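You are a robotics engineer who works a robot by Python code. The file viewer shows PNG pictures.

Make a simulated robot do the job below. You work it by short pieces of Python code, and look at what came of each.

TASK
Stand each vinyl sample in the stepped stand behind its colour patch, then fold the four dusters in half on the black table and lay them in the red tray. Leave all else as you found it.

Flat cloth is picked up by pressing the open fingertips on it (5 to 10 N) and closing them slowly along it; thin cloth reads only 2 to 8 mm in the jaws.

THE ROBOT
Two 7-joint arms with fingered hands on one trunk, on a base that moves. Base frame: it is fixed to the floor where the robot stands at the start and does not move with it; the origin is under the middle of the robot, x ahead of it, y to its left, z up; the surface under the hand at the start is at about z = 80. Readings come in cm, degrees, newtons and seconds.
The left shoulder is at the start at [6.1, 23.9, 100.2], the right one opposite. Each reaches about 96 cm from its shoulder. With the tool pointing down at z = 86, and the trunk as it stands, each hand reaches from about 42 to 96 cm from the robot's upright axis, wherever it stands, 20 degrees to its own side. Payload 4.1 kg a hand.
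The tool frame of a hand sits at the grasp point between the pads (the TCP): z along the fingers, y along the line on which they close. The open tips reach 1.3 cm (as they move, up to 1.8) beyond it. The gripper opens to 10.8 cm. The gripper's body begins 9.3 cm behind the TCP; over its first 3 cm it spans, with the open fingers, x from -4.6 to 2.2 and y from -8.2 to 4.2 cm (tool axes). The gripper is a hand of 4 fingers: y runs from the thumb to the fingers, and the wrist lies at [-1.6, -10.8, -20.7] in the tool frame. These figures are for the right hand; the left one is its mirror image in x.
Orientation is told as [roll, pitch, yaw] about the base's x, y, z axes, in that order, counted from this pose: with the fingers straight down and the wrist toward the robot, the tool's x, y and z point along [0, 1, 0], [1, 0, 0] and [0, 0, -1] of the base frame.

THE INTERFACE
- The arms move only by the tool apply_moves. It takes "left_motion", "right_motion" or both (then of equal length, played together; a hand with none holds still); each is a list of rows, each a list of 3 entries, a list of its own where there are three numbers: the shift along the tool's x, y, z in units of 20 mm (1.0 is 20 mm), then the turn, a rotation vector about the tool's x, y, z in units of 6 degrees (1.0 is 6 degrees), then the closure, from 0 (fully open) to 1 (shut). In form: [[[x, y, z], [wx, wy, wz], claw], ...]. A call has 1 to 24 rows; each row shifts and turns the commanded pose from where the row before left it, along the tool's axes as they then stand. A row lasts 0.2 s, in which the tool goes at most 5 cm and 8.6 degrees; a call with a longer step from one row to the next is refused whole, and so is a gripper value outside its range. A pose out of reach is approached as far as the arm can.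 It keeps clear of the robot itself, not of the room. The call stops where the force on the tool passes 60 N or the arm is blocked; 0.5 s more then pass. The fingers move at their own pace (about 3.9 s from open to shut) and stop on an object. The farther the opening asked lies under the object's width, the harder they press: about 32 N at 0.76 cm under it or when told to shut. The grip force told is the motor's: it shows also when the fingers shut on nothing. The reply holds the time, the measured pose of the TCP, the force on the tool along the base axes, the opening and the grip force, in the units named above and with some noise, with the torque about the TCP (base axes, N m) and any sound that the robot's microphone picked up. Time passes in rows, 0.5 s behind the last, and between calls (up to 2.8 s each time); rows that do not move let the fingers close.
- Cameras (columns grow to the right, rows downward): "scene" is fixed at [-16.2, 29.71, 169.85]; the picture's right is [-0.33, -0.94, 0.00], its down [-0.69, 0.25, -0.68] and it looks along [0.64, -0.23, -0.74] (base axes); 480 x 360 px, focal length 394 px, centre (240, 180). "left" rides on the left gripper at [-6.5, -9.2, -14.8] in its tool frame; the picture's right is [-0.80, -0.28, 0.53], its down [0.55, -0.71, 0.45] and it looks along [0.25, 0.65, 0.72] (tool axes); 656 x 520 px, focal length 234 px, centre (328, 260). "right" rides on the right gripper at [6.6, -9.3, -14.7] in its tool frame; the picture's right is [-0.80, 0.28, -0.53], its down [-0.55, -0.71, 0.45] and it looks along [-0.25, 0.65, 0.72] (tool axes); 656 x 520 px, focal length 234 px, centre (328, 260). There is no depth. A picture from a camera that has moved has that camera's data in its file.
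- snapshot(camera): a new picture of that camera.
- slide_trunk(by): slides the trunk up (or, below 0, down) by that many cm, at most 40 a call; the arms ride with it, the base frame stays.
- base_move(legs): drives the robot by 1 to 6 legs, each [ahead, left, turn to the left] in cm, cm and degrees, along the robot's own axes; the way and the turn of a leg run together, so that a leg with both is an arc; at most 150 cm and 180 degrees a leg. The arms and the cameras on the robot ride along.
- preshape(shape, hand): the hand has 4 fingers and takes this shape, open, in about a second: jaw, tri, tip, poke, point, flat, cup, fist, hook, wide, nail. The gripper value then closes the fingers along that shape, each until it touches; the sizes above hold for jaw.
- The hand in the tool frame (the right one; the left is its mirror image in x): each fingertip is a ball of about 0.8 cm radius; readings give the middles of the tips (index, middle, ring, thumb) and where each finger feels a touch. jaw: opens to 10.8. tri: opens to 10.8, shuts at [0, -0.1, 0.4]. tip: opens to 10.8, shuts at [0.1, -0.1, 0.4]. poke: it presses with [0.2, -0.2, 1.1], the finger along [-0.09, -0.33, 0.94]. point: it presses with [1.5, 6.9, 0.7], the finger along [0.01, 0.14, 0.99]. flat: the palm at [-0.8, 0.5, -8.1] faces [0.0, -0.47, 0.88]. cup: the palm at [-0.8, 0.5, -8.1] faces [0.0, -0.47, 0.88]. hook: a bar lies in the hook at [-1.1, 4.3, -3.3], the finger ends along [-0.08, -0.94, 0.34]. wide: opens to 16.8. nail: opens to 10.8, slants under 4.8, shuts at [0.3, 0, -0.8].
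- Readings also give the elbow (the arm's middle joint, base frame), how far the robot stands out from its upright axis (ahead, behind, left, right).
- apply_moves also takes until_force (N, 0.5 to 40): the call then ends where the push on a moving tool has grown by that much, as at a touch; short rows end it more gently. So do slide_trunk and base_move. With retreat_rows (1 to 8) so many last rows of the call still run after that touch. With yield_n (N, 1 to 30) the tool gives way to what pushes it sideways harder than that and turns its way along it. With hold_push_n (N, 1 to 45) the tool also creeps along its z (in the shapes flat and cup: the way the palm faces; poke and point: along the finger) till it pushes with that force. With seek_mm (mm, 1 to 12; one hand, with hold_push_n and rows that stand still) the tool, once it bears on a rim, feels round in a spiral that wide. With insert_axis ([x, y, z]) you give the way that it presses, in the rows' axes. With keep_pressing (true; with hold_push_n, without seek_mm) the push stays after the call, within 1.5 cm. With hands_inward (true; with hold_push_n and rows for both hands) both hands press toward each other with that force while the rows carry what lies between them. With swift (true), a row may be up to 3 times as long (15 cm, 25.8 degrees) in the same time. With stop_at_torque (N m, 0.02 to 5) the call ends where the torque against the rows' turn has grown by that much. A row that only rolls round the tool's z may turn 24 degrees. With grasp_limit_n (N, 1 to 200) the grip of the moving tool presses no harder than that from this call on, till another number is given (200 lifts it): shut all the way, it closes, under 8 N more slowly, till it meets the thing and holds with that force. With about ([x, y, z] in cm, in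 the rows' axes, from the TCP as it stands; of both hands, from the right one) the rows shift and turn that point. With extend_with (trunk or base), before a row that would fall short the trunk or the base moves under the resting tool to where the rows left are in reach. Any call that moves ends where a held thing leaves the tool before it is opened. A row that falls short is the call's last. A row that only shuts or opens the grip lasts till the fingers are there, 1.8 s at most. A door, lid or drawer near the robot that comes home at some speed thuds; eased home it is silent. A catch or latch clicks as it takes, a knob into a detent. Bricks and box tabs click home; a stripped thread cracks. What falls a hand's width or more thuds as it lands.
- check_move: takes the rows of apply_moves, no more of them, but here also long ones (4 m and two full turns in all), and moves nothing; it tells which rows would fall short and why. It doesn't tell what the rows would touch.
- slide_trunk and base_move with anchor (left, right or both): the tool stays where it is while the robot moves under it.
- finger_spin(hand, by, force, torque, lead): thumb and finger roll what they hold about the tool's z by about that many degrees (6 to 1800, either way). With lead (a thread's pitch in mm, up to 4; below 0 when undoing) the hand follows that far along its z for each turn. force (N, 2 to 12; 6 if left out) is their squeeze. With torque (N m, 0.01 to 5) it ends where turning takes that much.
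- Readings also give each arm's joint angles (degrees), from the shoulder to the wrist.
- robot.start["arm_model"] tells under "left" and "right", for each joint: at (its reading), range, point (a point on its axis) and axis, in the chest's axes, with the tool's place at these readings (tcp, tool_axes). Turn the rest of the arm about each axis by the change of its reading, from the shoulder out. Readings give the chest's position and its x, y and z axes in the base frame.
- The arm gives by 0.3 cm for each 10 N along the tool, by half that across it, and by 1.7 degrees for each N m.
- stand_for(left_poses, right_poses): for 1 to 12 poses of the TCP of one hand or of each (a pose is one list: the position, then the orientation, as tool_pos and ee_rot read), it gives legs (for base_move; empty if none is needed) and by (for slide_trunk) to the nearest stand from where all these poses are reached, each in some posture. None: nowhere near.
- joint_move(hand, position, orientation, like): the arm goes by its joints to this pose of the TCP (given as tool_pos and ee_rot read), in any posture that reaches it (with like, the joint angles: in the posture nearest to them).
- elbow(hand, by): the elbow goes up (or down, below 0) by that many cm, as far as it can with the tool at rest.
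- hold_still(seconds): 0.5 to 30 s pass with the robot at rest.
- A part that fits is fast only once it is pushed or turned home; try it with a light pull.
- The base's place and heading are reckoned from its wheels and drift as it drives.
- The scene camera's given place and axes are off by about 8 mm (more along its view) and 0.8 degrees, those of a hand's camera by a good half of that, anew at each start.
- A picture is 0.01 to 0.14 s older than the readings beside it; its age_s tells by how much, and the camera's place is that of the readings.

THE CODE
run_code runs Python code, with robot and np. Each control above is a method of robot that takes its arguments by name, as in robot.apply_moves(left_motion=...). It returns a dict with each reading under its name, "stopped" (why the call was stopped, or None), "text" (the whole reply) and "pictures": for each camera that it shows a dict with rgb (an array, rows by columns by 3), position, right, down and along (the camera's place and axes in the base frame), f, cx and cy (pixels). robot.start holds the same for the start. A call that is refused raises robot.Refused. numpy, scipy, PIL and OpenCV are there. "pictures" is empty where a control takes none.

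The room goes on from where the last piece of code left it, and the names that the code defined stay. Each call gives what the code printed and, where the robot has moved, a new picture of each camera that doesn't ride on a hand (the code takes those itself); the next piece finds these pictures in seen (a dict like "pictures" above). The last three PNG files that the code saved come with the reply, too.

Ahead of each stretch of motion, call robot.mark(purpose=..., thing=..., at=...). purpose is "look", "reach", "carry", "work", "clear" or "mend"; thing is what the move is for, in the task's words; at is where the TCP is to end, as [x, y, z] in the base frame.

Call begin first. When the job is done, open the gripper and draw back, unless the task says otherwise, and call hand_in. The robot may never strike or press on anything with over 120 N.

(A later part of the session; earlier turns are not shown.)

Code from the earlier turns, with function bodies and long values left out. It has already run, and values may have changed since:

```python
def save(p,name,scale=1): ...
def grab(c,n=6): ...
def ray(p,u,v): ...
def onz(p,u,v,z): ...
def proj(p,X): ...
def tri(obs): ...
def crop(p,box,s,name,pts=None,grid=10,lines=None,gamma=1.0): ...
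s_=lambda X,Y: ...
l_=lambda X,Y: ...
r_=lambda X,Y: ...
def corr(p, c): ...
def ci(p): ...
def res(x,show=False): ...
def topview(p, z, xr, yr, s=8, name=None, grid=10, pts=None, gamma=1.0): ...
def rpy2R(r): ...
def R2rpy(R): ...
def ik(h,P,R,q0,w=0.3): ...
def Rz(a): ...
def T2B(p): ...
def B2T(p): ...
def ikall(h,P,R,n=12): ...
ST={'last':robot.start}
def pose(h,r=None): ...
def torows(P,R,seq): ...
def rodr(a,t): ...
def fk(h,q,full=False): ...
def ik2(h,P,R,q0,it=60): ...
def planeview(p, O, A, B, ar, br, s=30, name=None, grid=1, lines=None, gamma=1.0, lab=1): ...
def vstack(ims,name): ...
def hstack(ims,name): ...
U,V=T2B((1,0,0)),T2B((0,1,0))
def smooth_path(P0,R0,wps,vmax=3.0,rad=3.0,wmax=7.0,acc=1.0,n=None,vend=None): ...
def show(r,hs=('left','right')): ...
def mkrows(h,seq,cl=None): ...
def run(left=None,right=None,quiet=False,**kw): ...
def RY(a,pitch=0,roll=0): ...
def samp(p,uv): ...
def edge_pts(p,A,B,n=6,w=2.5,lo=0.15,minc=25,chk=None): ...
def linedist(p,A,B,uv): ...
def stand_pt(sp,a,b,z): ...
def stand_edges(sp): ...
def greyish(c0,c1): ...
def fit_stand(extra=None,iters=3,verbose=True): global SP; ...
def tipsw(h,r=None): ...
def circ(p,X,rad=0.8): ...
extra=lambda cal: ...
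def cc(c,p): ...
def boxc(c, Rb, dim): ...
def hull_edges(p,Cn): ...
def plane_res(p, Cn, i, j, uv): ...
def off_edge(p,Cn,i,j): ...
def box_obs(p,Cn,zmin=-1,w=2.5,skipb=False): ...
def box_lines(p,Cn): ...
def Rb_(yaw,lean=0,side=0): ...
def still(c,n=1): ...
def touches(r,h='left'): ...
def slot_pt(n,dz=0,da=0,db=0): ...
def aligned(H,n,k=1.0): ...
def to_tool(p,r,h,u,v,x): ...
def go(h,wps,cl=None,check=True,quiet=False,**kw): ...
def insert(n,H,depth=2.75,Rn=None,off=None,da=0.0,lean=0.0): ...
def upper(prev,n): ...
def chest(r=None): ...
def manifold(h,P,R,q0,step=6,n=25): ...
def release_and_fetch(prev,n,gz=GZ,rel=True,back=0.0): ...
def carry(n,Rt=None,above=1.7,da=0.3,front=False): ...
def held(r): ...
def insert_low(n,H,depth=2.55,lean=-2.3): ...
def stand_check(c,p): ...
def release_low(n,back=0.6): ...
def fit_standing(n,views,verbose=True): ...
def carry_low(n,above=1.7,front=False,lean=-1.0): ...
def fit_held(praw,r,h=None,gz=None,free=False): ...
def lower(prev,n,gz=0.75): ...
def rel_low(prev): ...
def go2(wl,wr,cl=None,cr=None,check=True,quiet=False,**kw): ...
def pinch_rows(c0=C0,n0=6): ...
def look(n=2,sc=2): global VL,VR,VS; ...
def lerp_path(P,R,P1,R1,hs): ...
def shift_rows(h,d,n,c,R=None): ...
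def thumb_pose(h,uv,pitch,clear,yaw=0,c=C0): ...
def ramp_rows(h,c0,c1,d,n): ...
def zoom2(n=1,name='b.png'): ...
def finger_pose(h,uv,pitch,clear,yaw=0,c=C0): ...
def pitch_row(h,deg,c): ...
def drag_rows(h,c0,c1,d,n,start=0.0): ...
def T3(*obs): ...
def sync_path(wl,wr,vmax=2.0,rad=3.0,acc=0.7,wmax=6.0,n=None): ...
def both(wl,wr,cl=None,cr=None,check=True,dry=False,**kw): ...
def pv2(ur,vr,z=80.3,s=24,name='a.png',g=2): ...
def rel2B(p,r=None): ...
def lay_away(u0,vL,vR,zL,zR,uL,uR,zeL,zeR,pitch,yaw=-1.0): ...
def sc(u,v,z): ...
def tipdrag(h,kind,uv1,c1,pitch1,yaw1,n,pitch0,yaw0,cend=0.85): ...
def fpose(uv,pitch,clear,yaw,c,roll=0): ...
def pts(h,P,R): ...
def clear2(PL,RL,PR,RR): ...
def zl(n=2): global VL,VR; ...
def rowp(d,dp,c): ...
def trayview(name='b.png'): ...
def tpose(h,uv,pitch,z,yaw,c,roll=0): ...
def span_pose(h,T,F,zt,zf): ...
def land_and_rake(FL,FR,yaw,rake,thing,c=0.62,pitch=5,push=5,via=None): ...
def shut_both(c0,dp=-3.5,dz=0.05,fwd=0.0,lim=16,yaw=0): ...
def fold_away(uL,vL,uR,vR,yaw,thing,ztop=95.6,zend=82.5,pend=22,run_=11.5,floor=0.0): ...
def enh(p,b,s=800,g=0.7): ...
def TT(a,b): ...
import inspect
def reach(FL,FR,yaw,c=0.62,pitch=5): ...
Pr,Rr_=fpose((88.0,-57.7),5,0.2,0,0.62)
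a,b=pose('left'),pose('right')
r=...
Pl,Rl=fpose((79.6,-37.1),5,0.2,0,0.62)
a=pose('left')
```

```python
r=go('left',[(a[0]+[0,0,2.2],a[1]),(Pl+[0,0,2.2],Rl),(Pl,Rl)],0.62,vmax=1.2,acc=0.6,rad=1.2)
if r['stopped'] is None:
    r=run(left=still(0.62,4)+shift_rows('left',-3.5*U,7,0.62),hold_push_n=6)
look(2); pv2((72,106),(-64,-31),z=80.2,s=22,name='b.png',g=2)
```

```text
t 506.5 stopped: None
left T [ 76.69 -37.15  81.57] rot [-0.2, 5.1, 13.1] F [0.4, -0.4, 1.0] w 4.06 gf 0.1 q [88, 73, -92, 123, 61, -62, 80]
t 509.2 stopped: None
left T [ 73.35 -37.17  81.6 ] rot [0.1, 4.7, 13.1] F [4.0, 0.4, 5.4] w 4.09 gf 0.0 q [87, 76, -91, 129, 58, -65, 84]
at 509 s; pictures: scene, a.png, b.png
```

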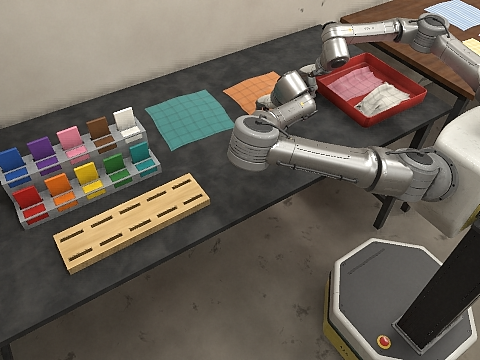

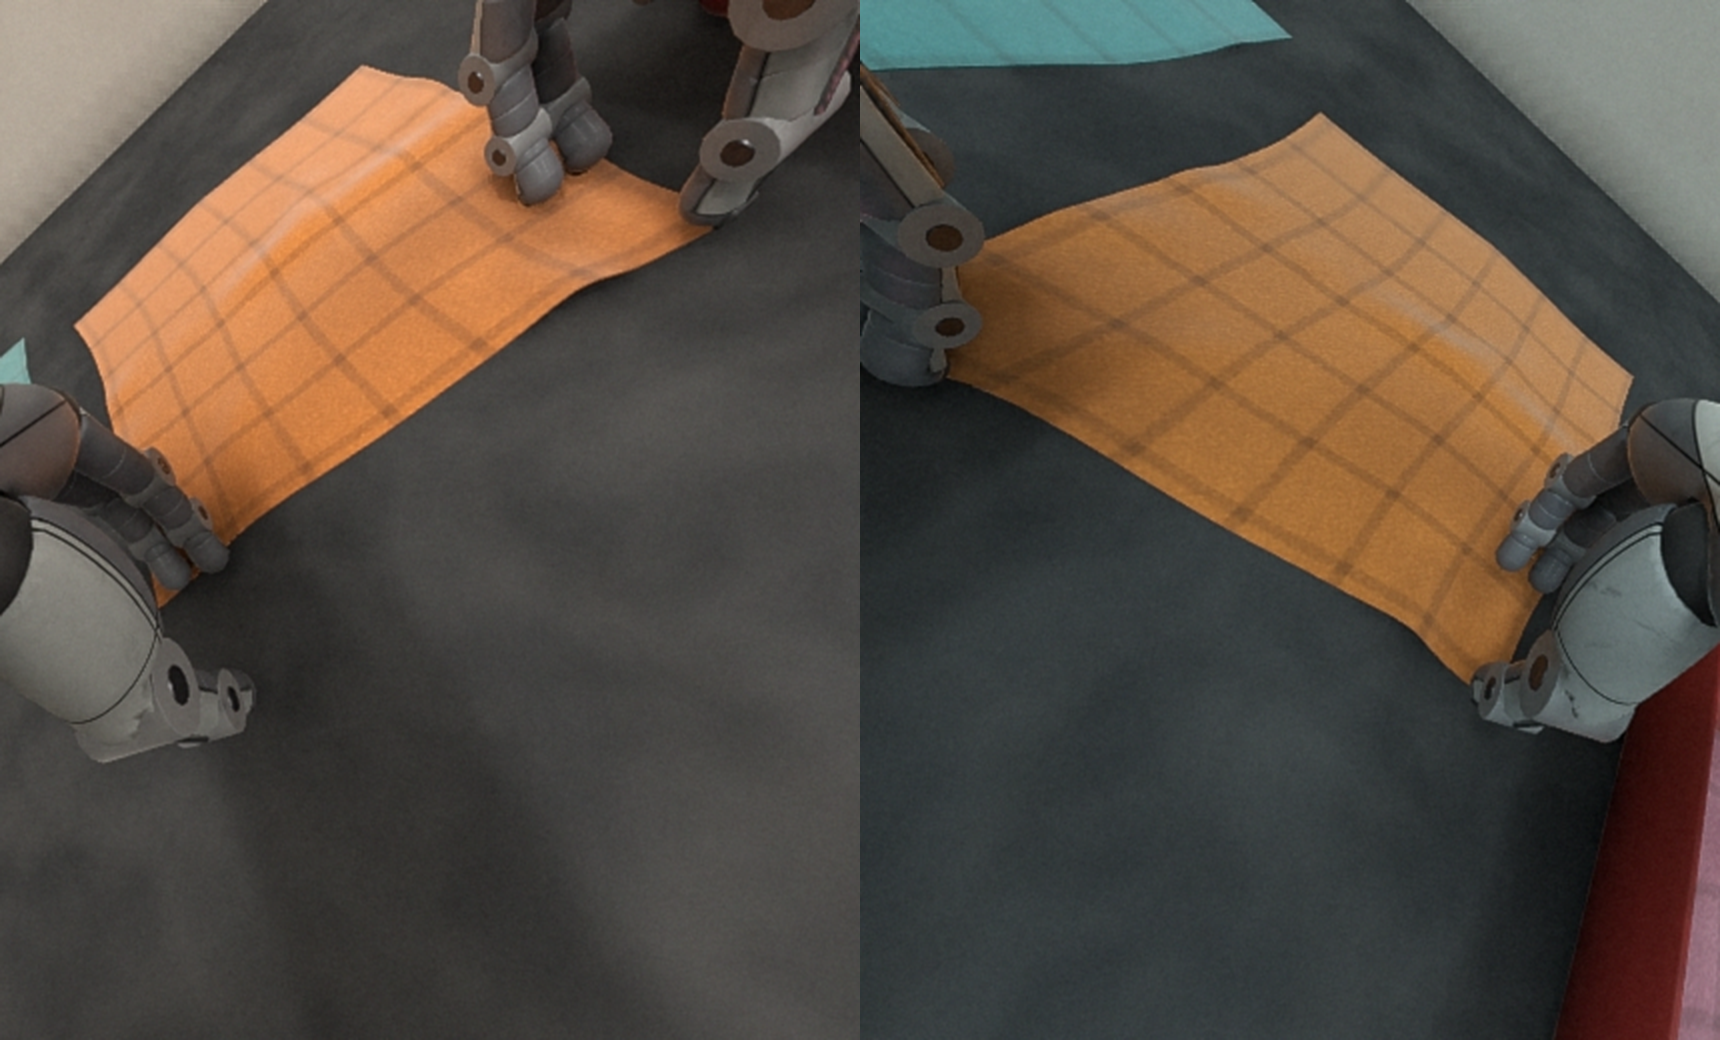

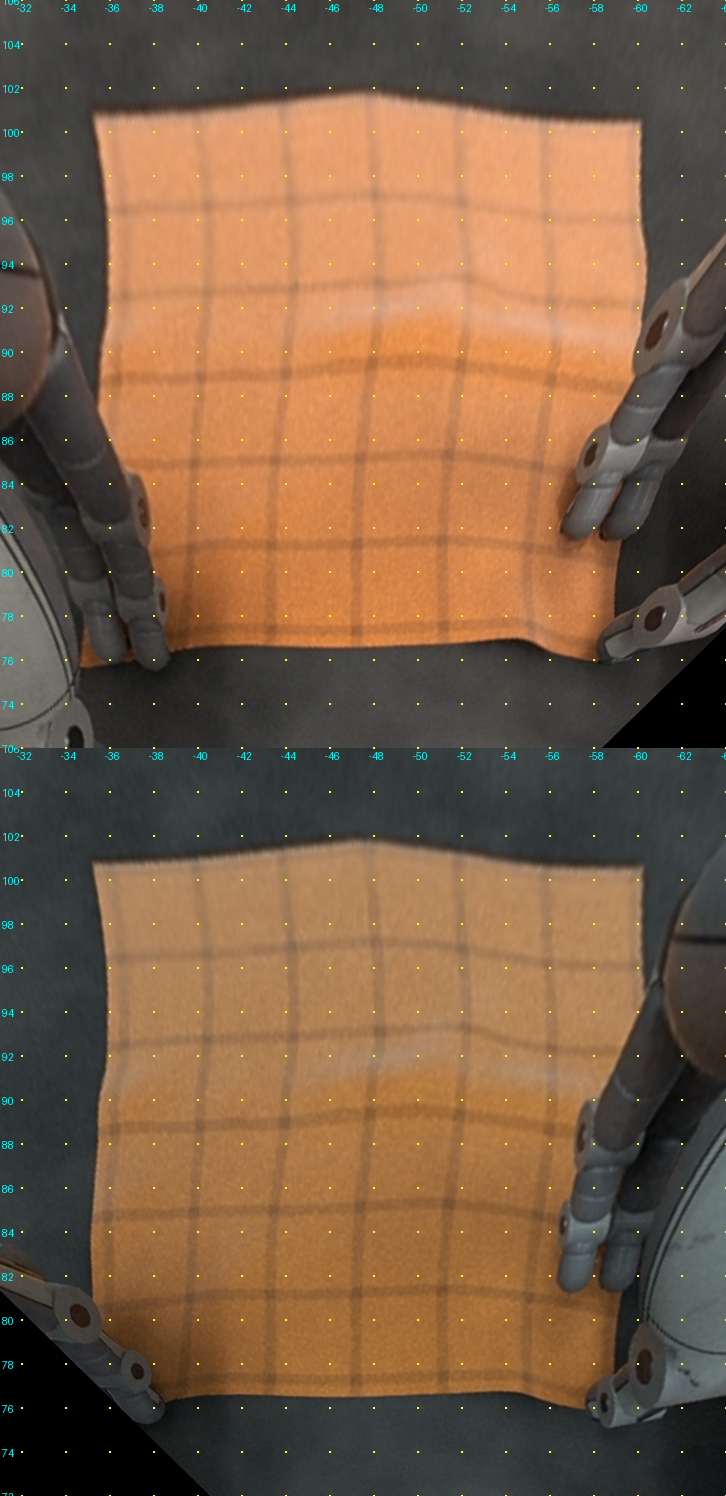

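```python
def hop_and_rake(FL,FR,yaw,rake,thing,c=0.62,pitch=5,push=5,lift=2.2,n=7):
    Pl,Rl=fpose(FL,pitch,0.2,yaw,c);Pr,Rr_=fpose(FR,pitch,0.2,yaw,c)
    robot.mark(purpose='reach',thing=thing,at=[float(x) for x in Pl])
    a,b=pose('left'),pose('right')
    wl=[(Pl+[0,0,2.3],Rl),(Pl,Rl)];wr=[(Pr+[0,0,2.3],Rr_),(Pr,Rr_)]
    if lift: wl=[(a[0]+[0,0,lift],a[1])]+wl; wr=[(b[0]+[0,0,lift],b[1])]+wr
    r=both(wl,wr,c,c,vmax=2.0,acc=0.6,rad=1.6)
    if r['stopped'] is not None: return r
    d=-rake*(RY(yaw,0)@[0,1,0])
    robot.mark(purpose='work',thing=thing,at=[float(x) for x in Pl+d])
    r=run(left=still(c,4)+shift_rows('left',d,n,c),right=still(c,4)+shift_rows('right',d,n,c),hold_push_n=push)
    print(r['left_fingertips'],r['right_fingertips']); return r
yo=-1
r=hop_and_rake((91.4,-37.9),(91.3,-57.9),yo,2.8,'orange duster')
look(2); zoom2(2); pv2((72,104),(-64,-31),z=80.2,s=24,name='c.png',g=2)
```

```text
t 512.3 stopped: None
left T [ 88.56 -37.8   81.56] rot [-0.1, 5.0, 12.5] F [0.2, 0.2, 5.5] w 3.99 gf 0.1 q [89, 60, -91, 97, 70, -58, 65]
right T [ 88.5  -57.82  81.55] rot [-0.3, 5.1, 12.4] F [-0.5, 0.1, 3.7] w 4.09 gf 0.0 q [92, 25, -74, 56, -111, 72, -127]
t 515.1 stopped: None
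left T [ 85.78 -37.74  81.54] rot [0.0, 5.0, 12.6] F [2.0, -1.1, 2.7] w 3.99 gf 0.1 q [88, 64, -90, 104, 67, -59, 69]
right T [ 85.73 -57.76  81.55] rot [-0.2, 5.0, 12.4] F [2.1, 0.5, 2.6] w 3.99 gf 0.0 q [92, 28, -75, 65, -112, 73, -121]
[[-0.87, 2.52, 0.42], [0.85, 2.87, 0.37], [2.82, -0.8, -6.0], [0.12, -2.86, 0.33]] [[0.94, 2.42, 0.42], [-1.04, 2.85, 0.4], [-2.71, -0.7, -5.96], [-0.19, -2.91, 0.27]]
at 515 s; pictures: scene, a.png, b.png, c.png
```

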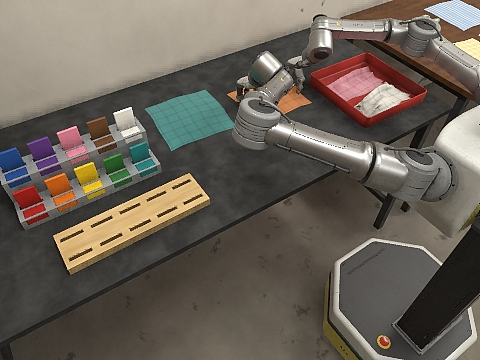

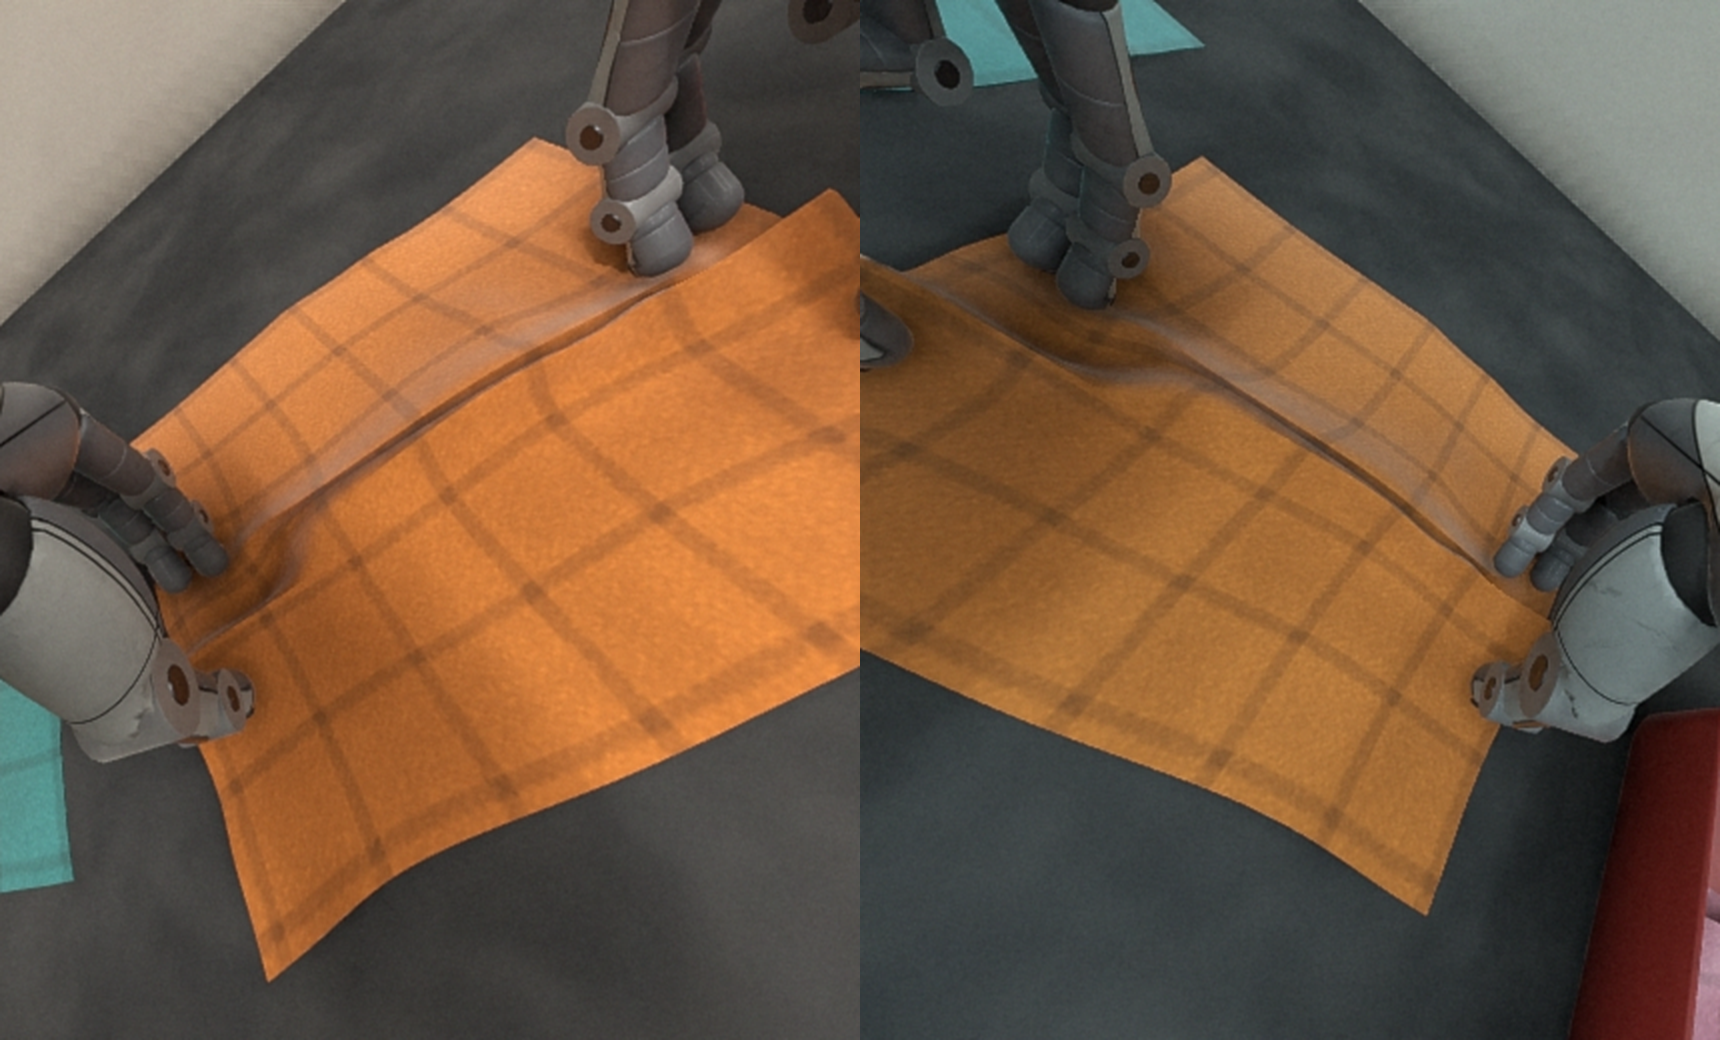

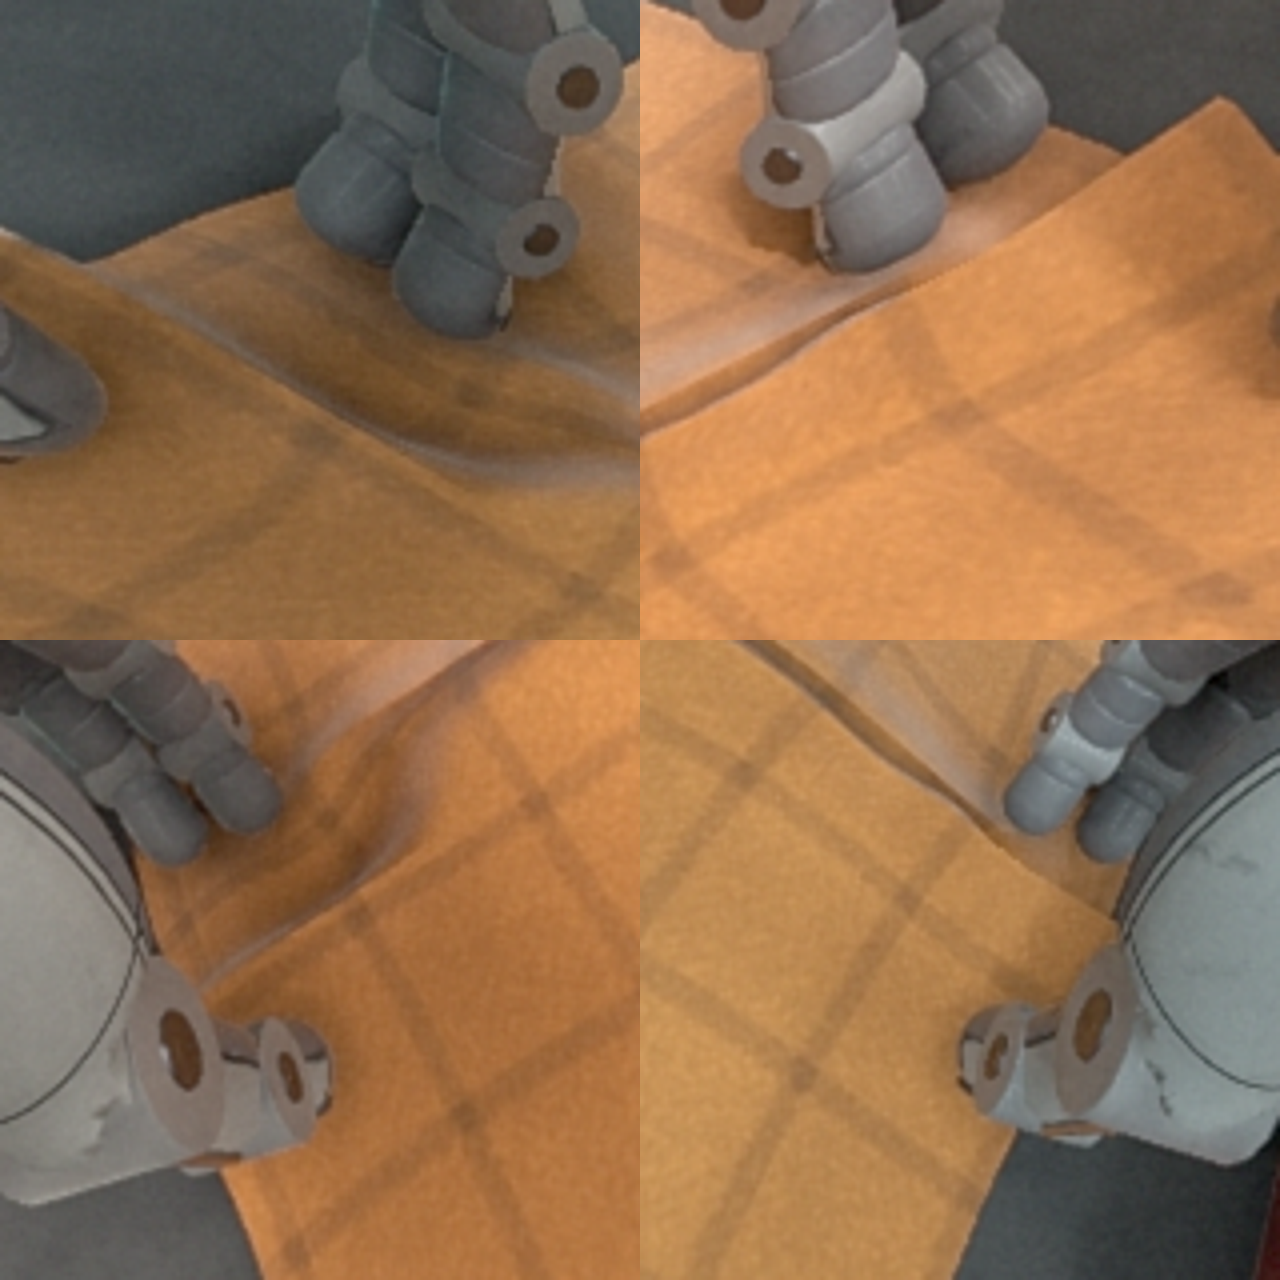

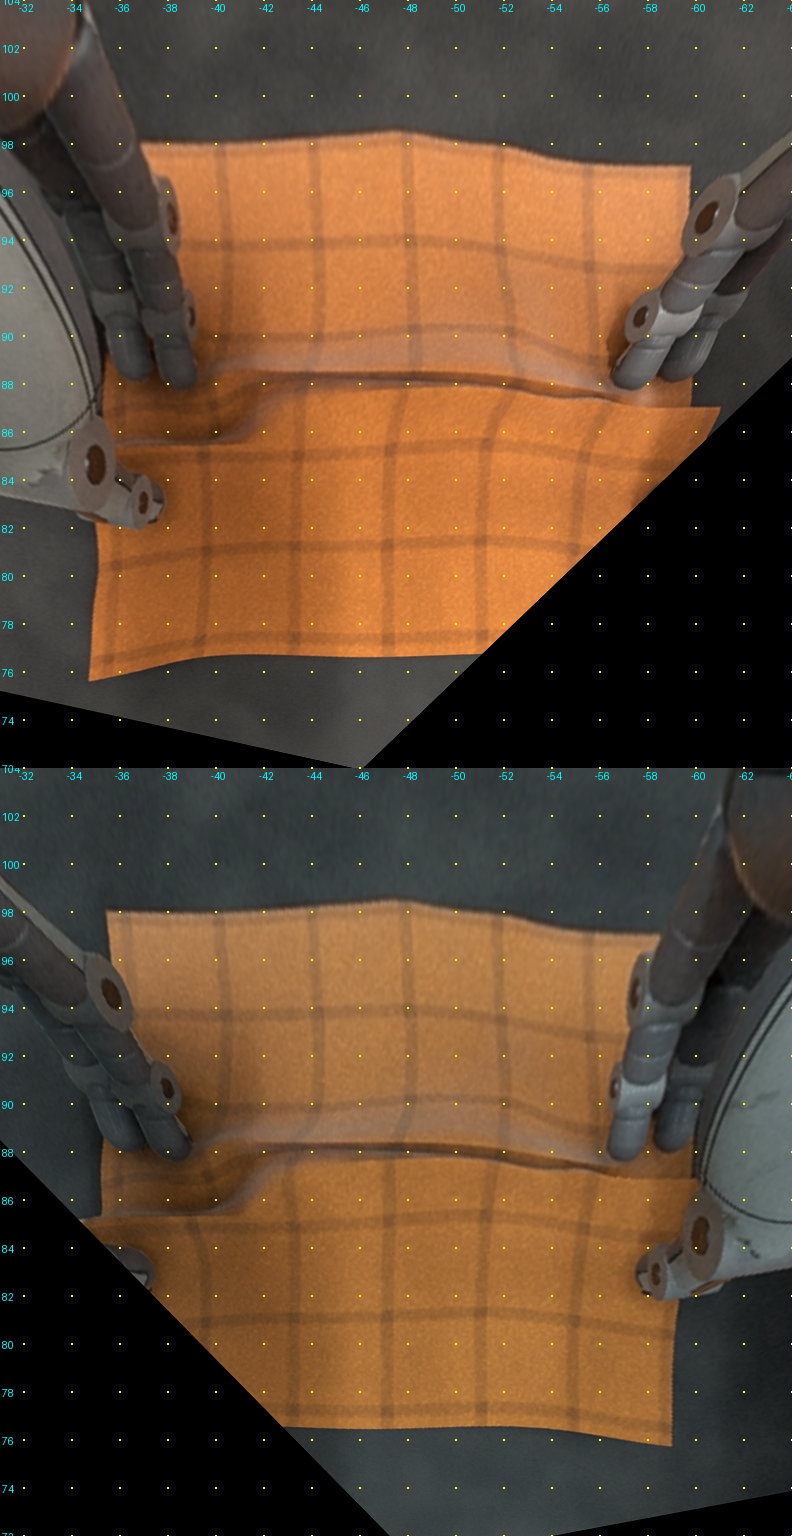

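```python
robot.mark(purpose='work',thing='orange duster',at=[float(x) for x in pose('left')[0]+[0,0,1.3]+0.5*U])
r=run(left=shift_rows('left',np.array([0,0,1.3])+0.5*U,3,0.62))
look(2); zoom2(2); pv2((72,104),(-64,-31),z=80.2,s=24,name='c.png',g=2)
```

```text
t 516.2 stopped: None
left T [ 86.18 -37.71  82.63] rot [0.1, 5.5, 12.6] F [-0.1, 1.8, -0.7] w 3.96 gf 0.0 q [90, 63, -90, 102, 69, -60, 67]
at 516 s; pictures: scene, a.png, b.png, c.png
```

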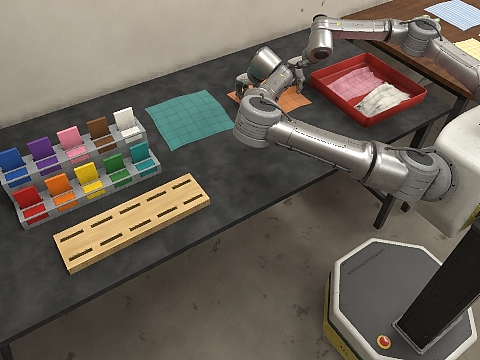

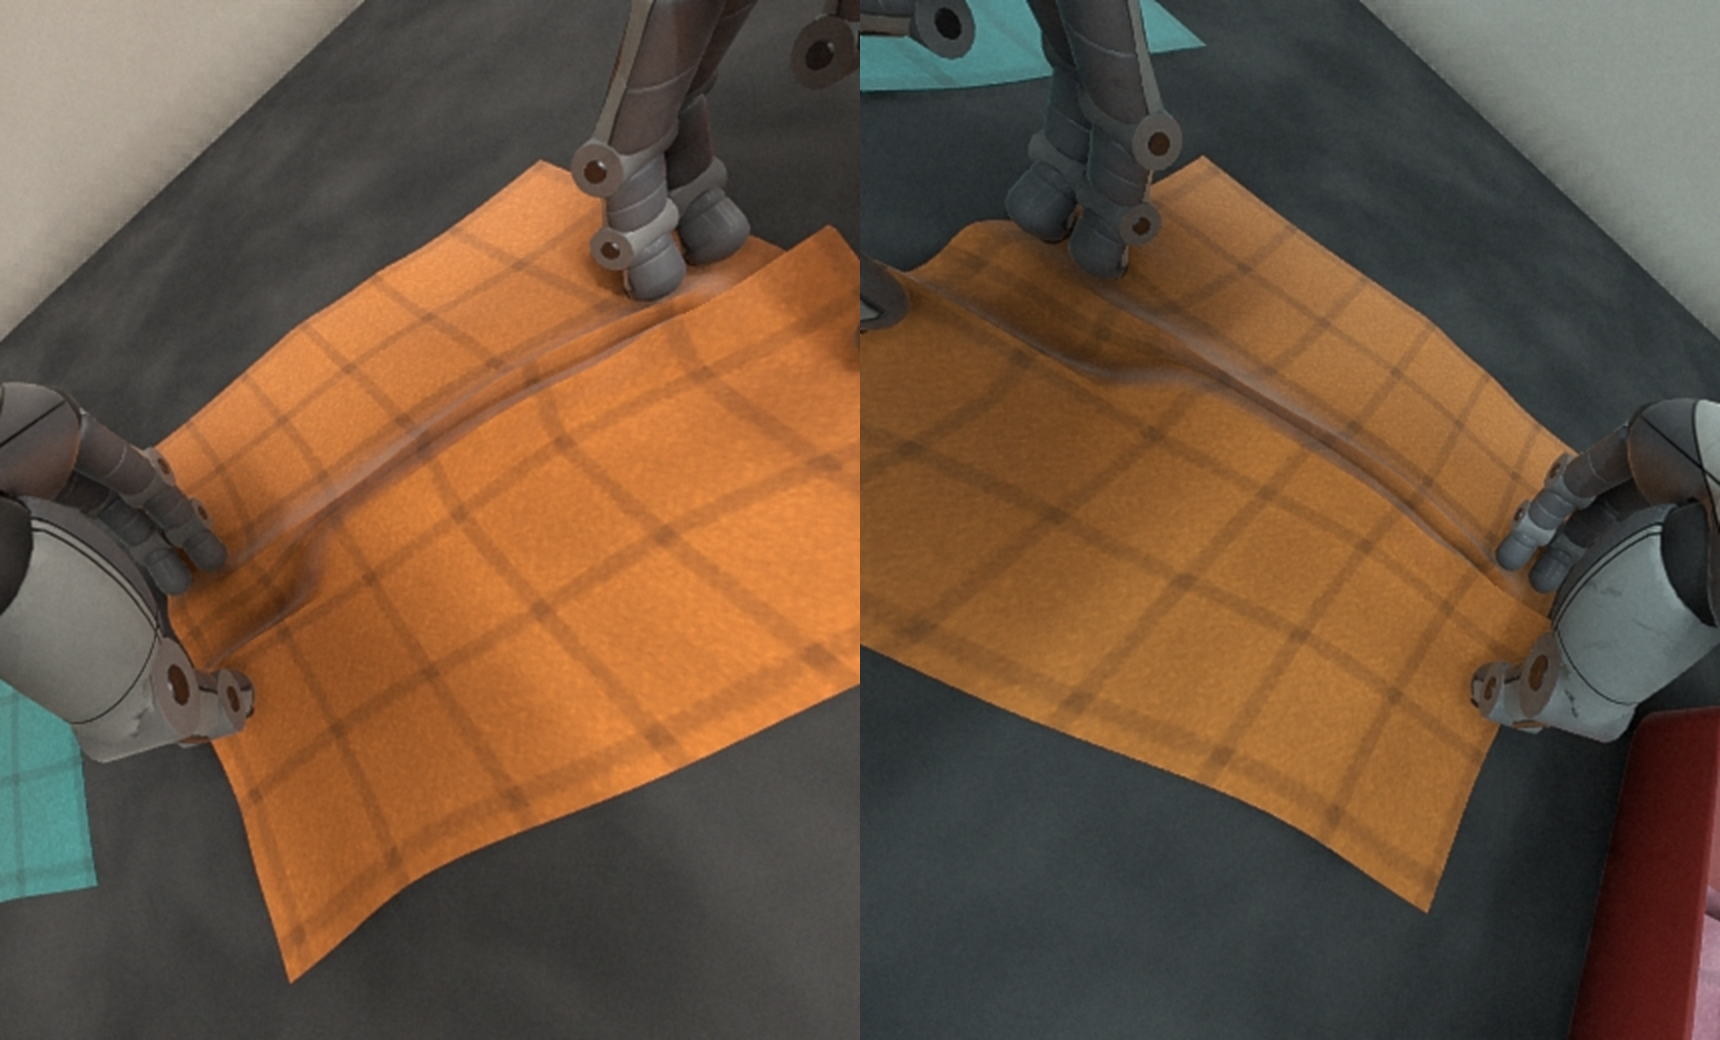

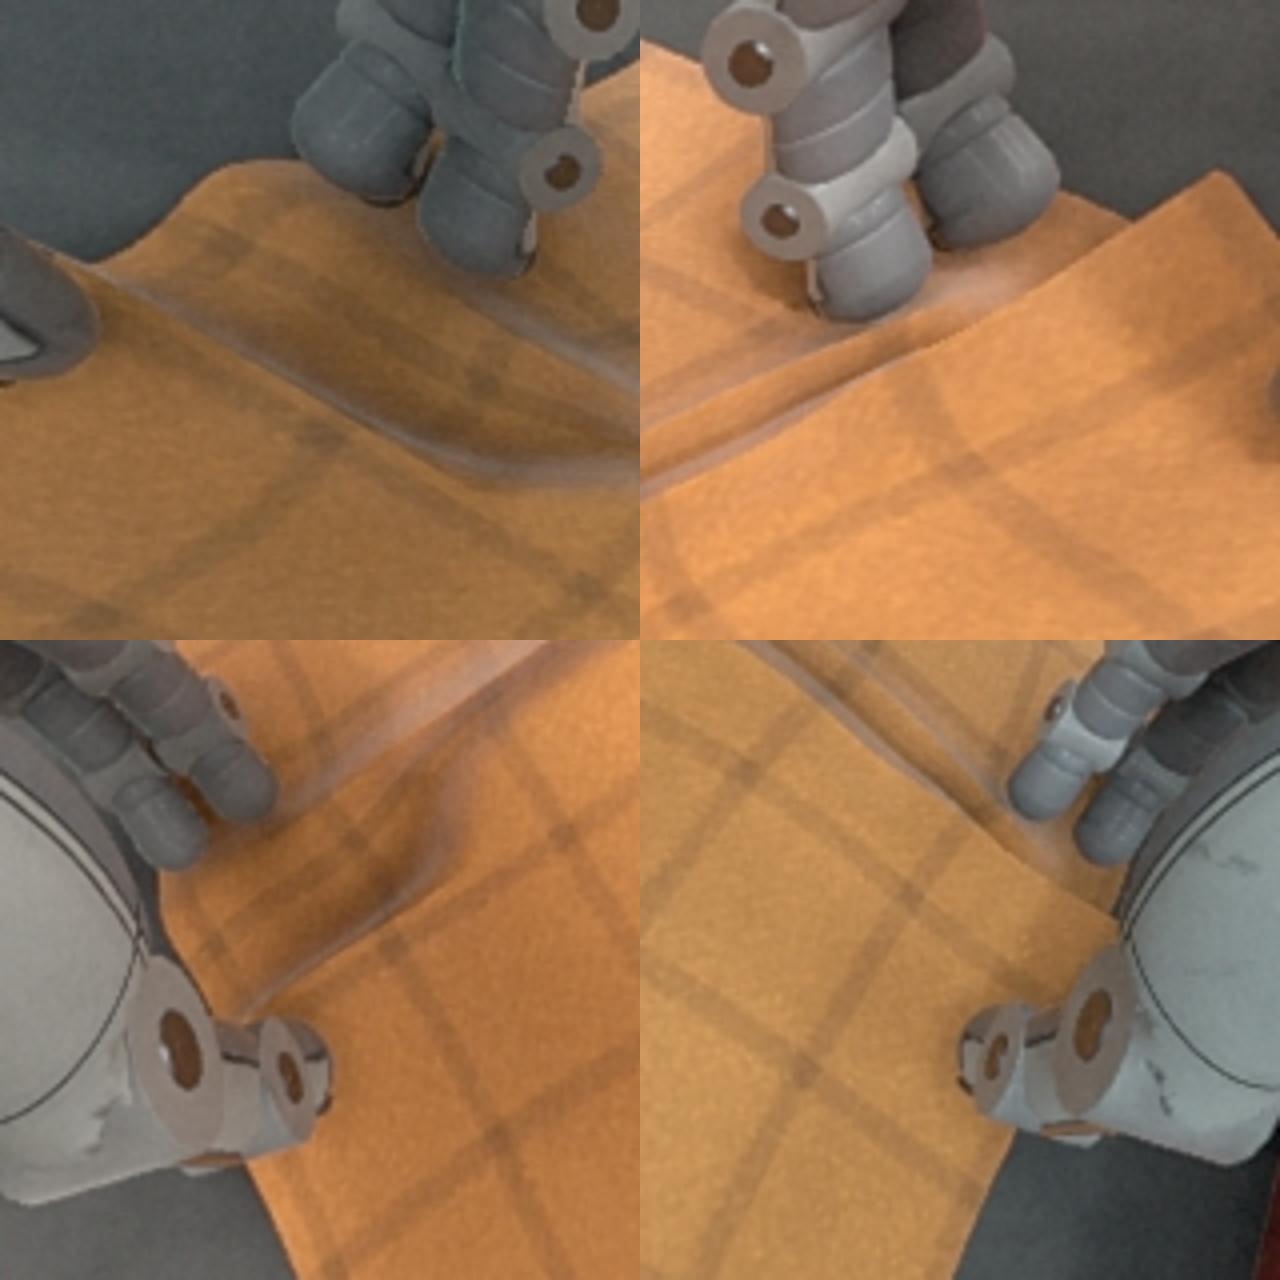

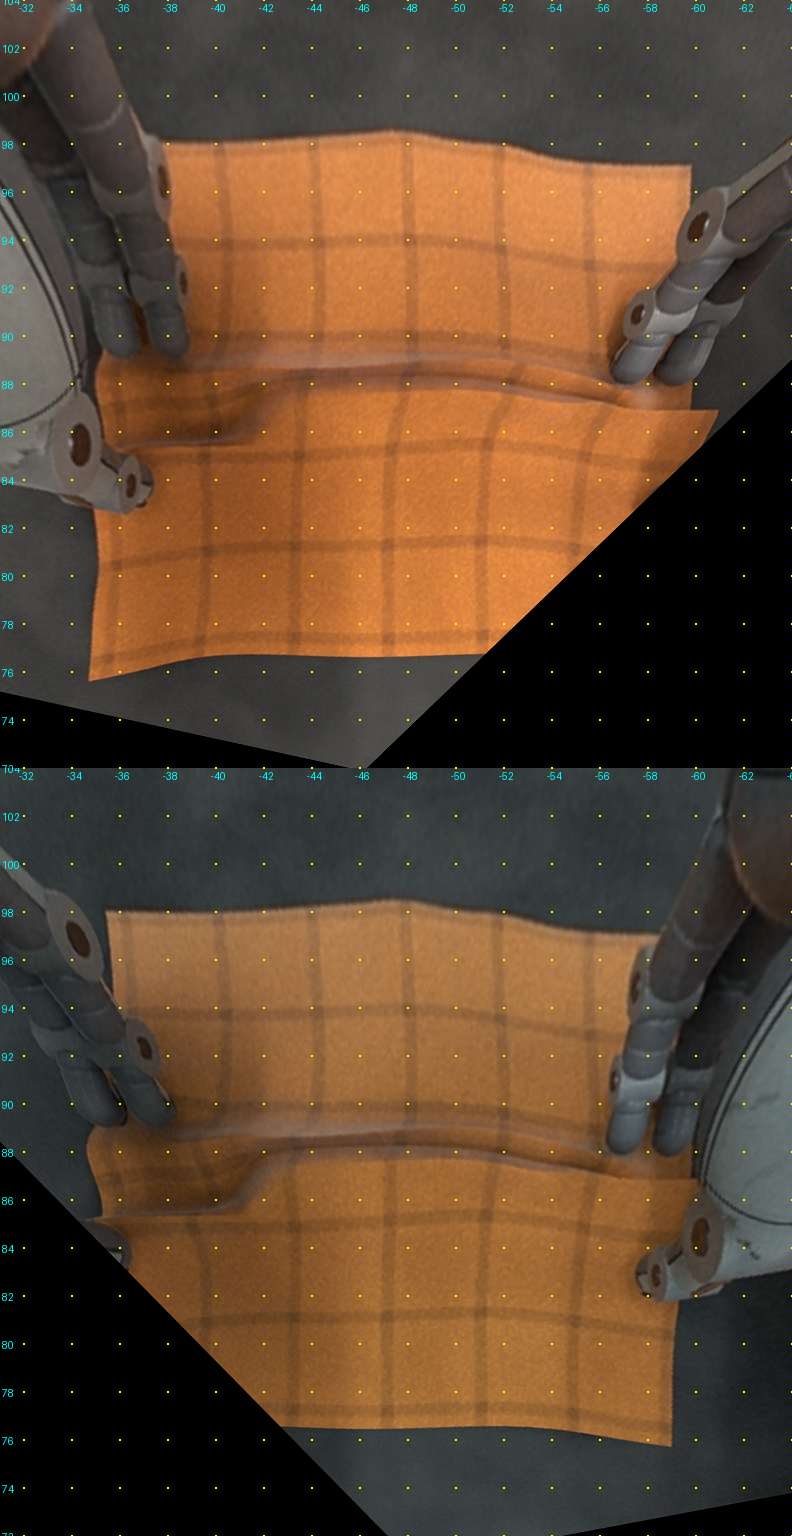

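```python
Pl,Rl=fpose((89.3,-37.75),5,0.2,yo,0.62)
r=go('left',[(Pl,Rl)],0.62,vmax=0.6,acc=0.4)
d=-2.0*(RY(yo,0)@[0,1,0])
r=run(left=still(0.62,3)+shift_rows('left',d,6,0.62),hold_push_n=5)
print(r['left_fingertips'])
look(2); zoom2(2); pv2((72,104),(-64,-31),z=80.2,s=24,name='c.png',g=2)
```

```text
t 517.5 stopped: None
left T [ 86.51 -37.76  81.61] rot [-0.2, 5.1, 12.5] F [0.9, -0.7, 0.3] w 3.99 gf 0.1 q [88, 63, -90, 102, 68, -59, 68]
t 519.8 stopped: None
left T [ 84.59 -37.66  81.51] rot [0.0, 4.7, 12.1] F [2.5, -1.1, 2.6] w 4.09 gf 0.0 q [88, 65, -90, 106, 66, -60, 70]
[[-0.92, 2.48, 0.44], [0.9, 2.91, 0.4], [2.82, -0.8, -6.0], [0.12, -2.86, 0.33]]
at 520 s; pictures: scene, a.png, b.png, c.png
```

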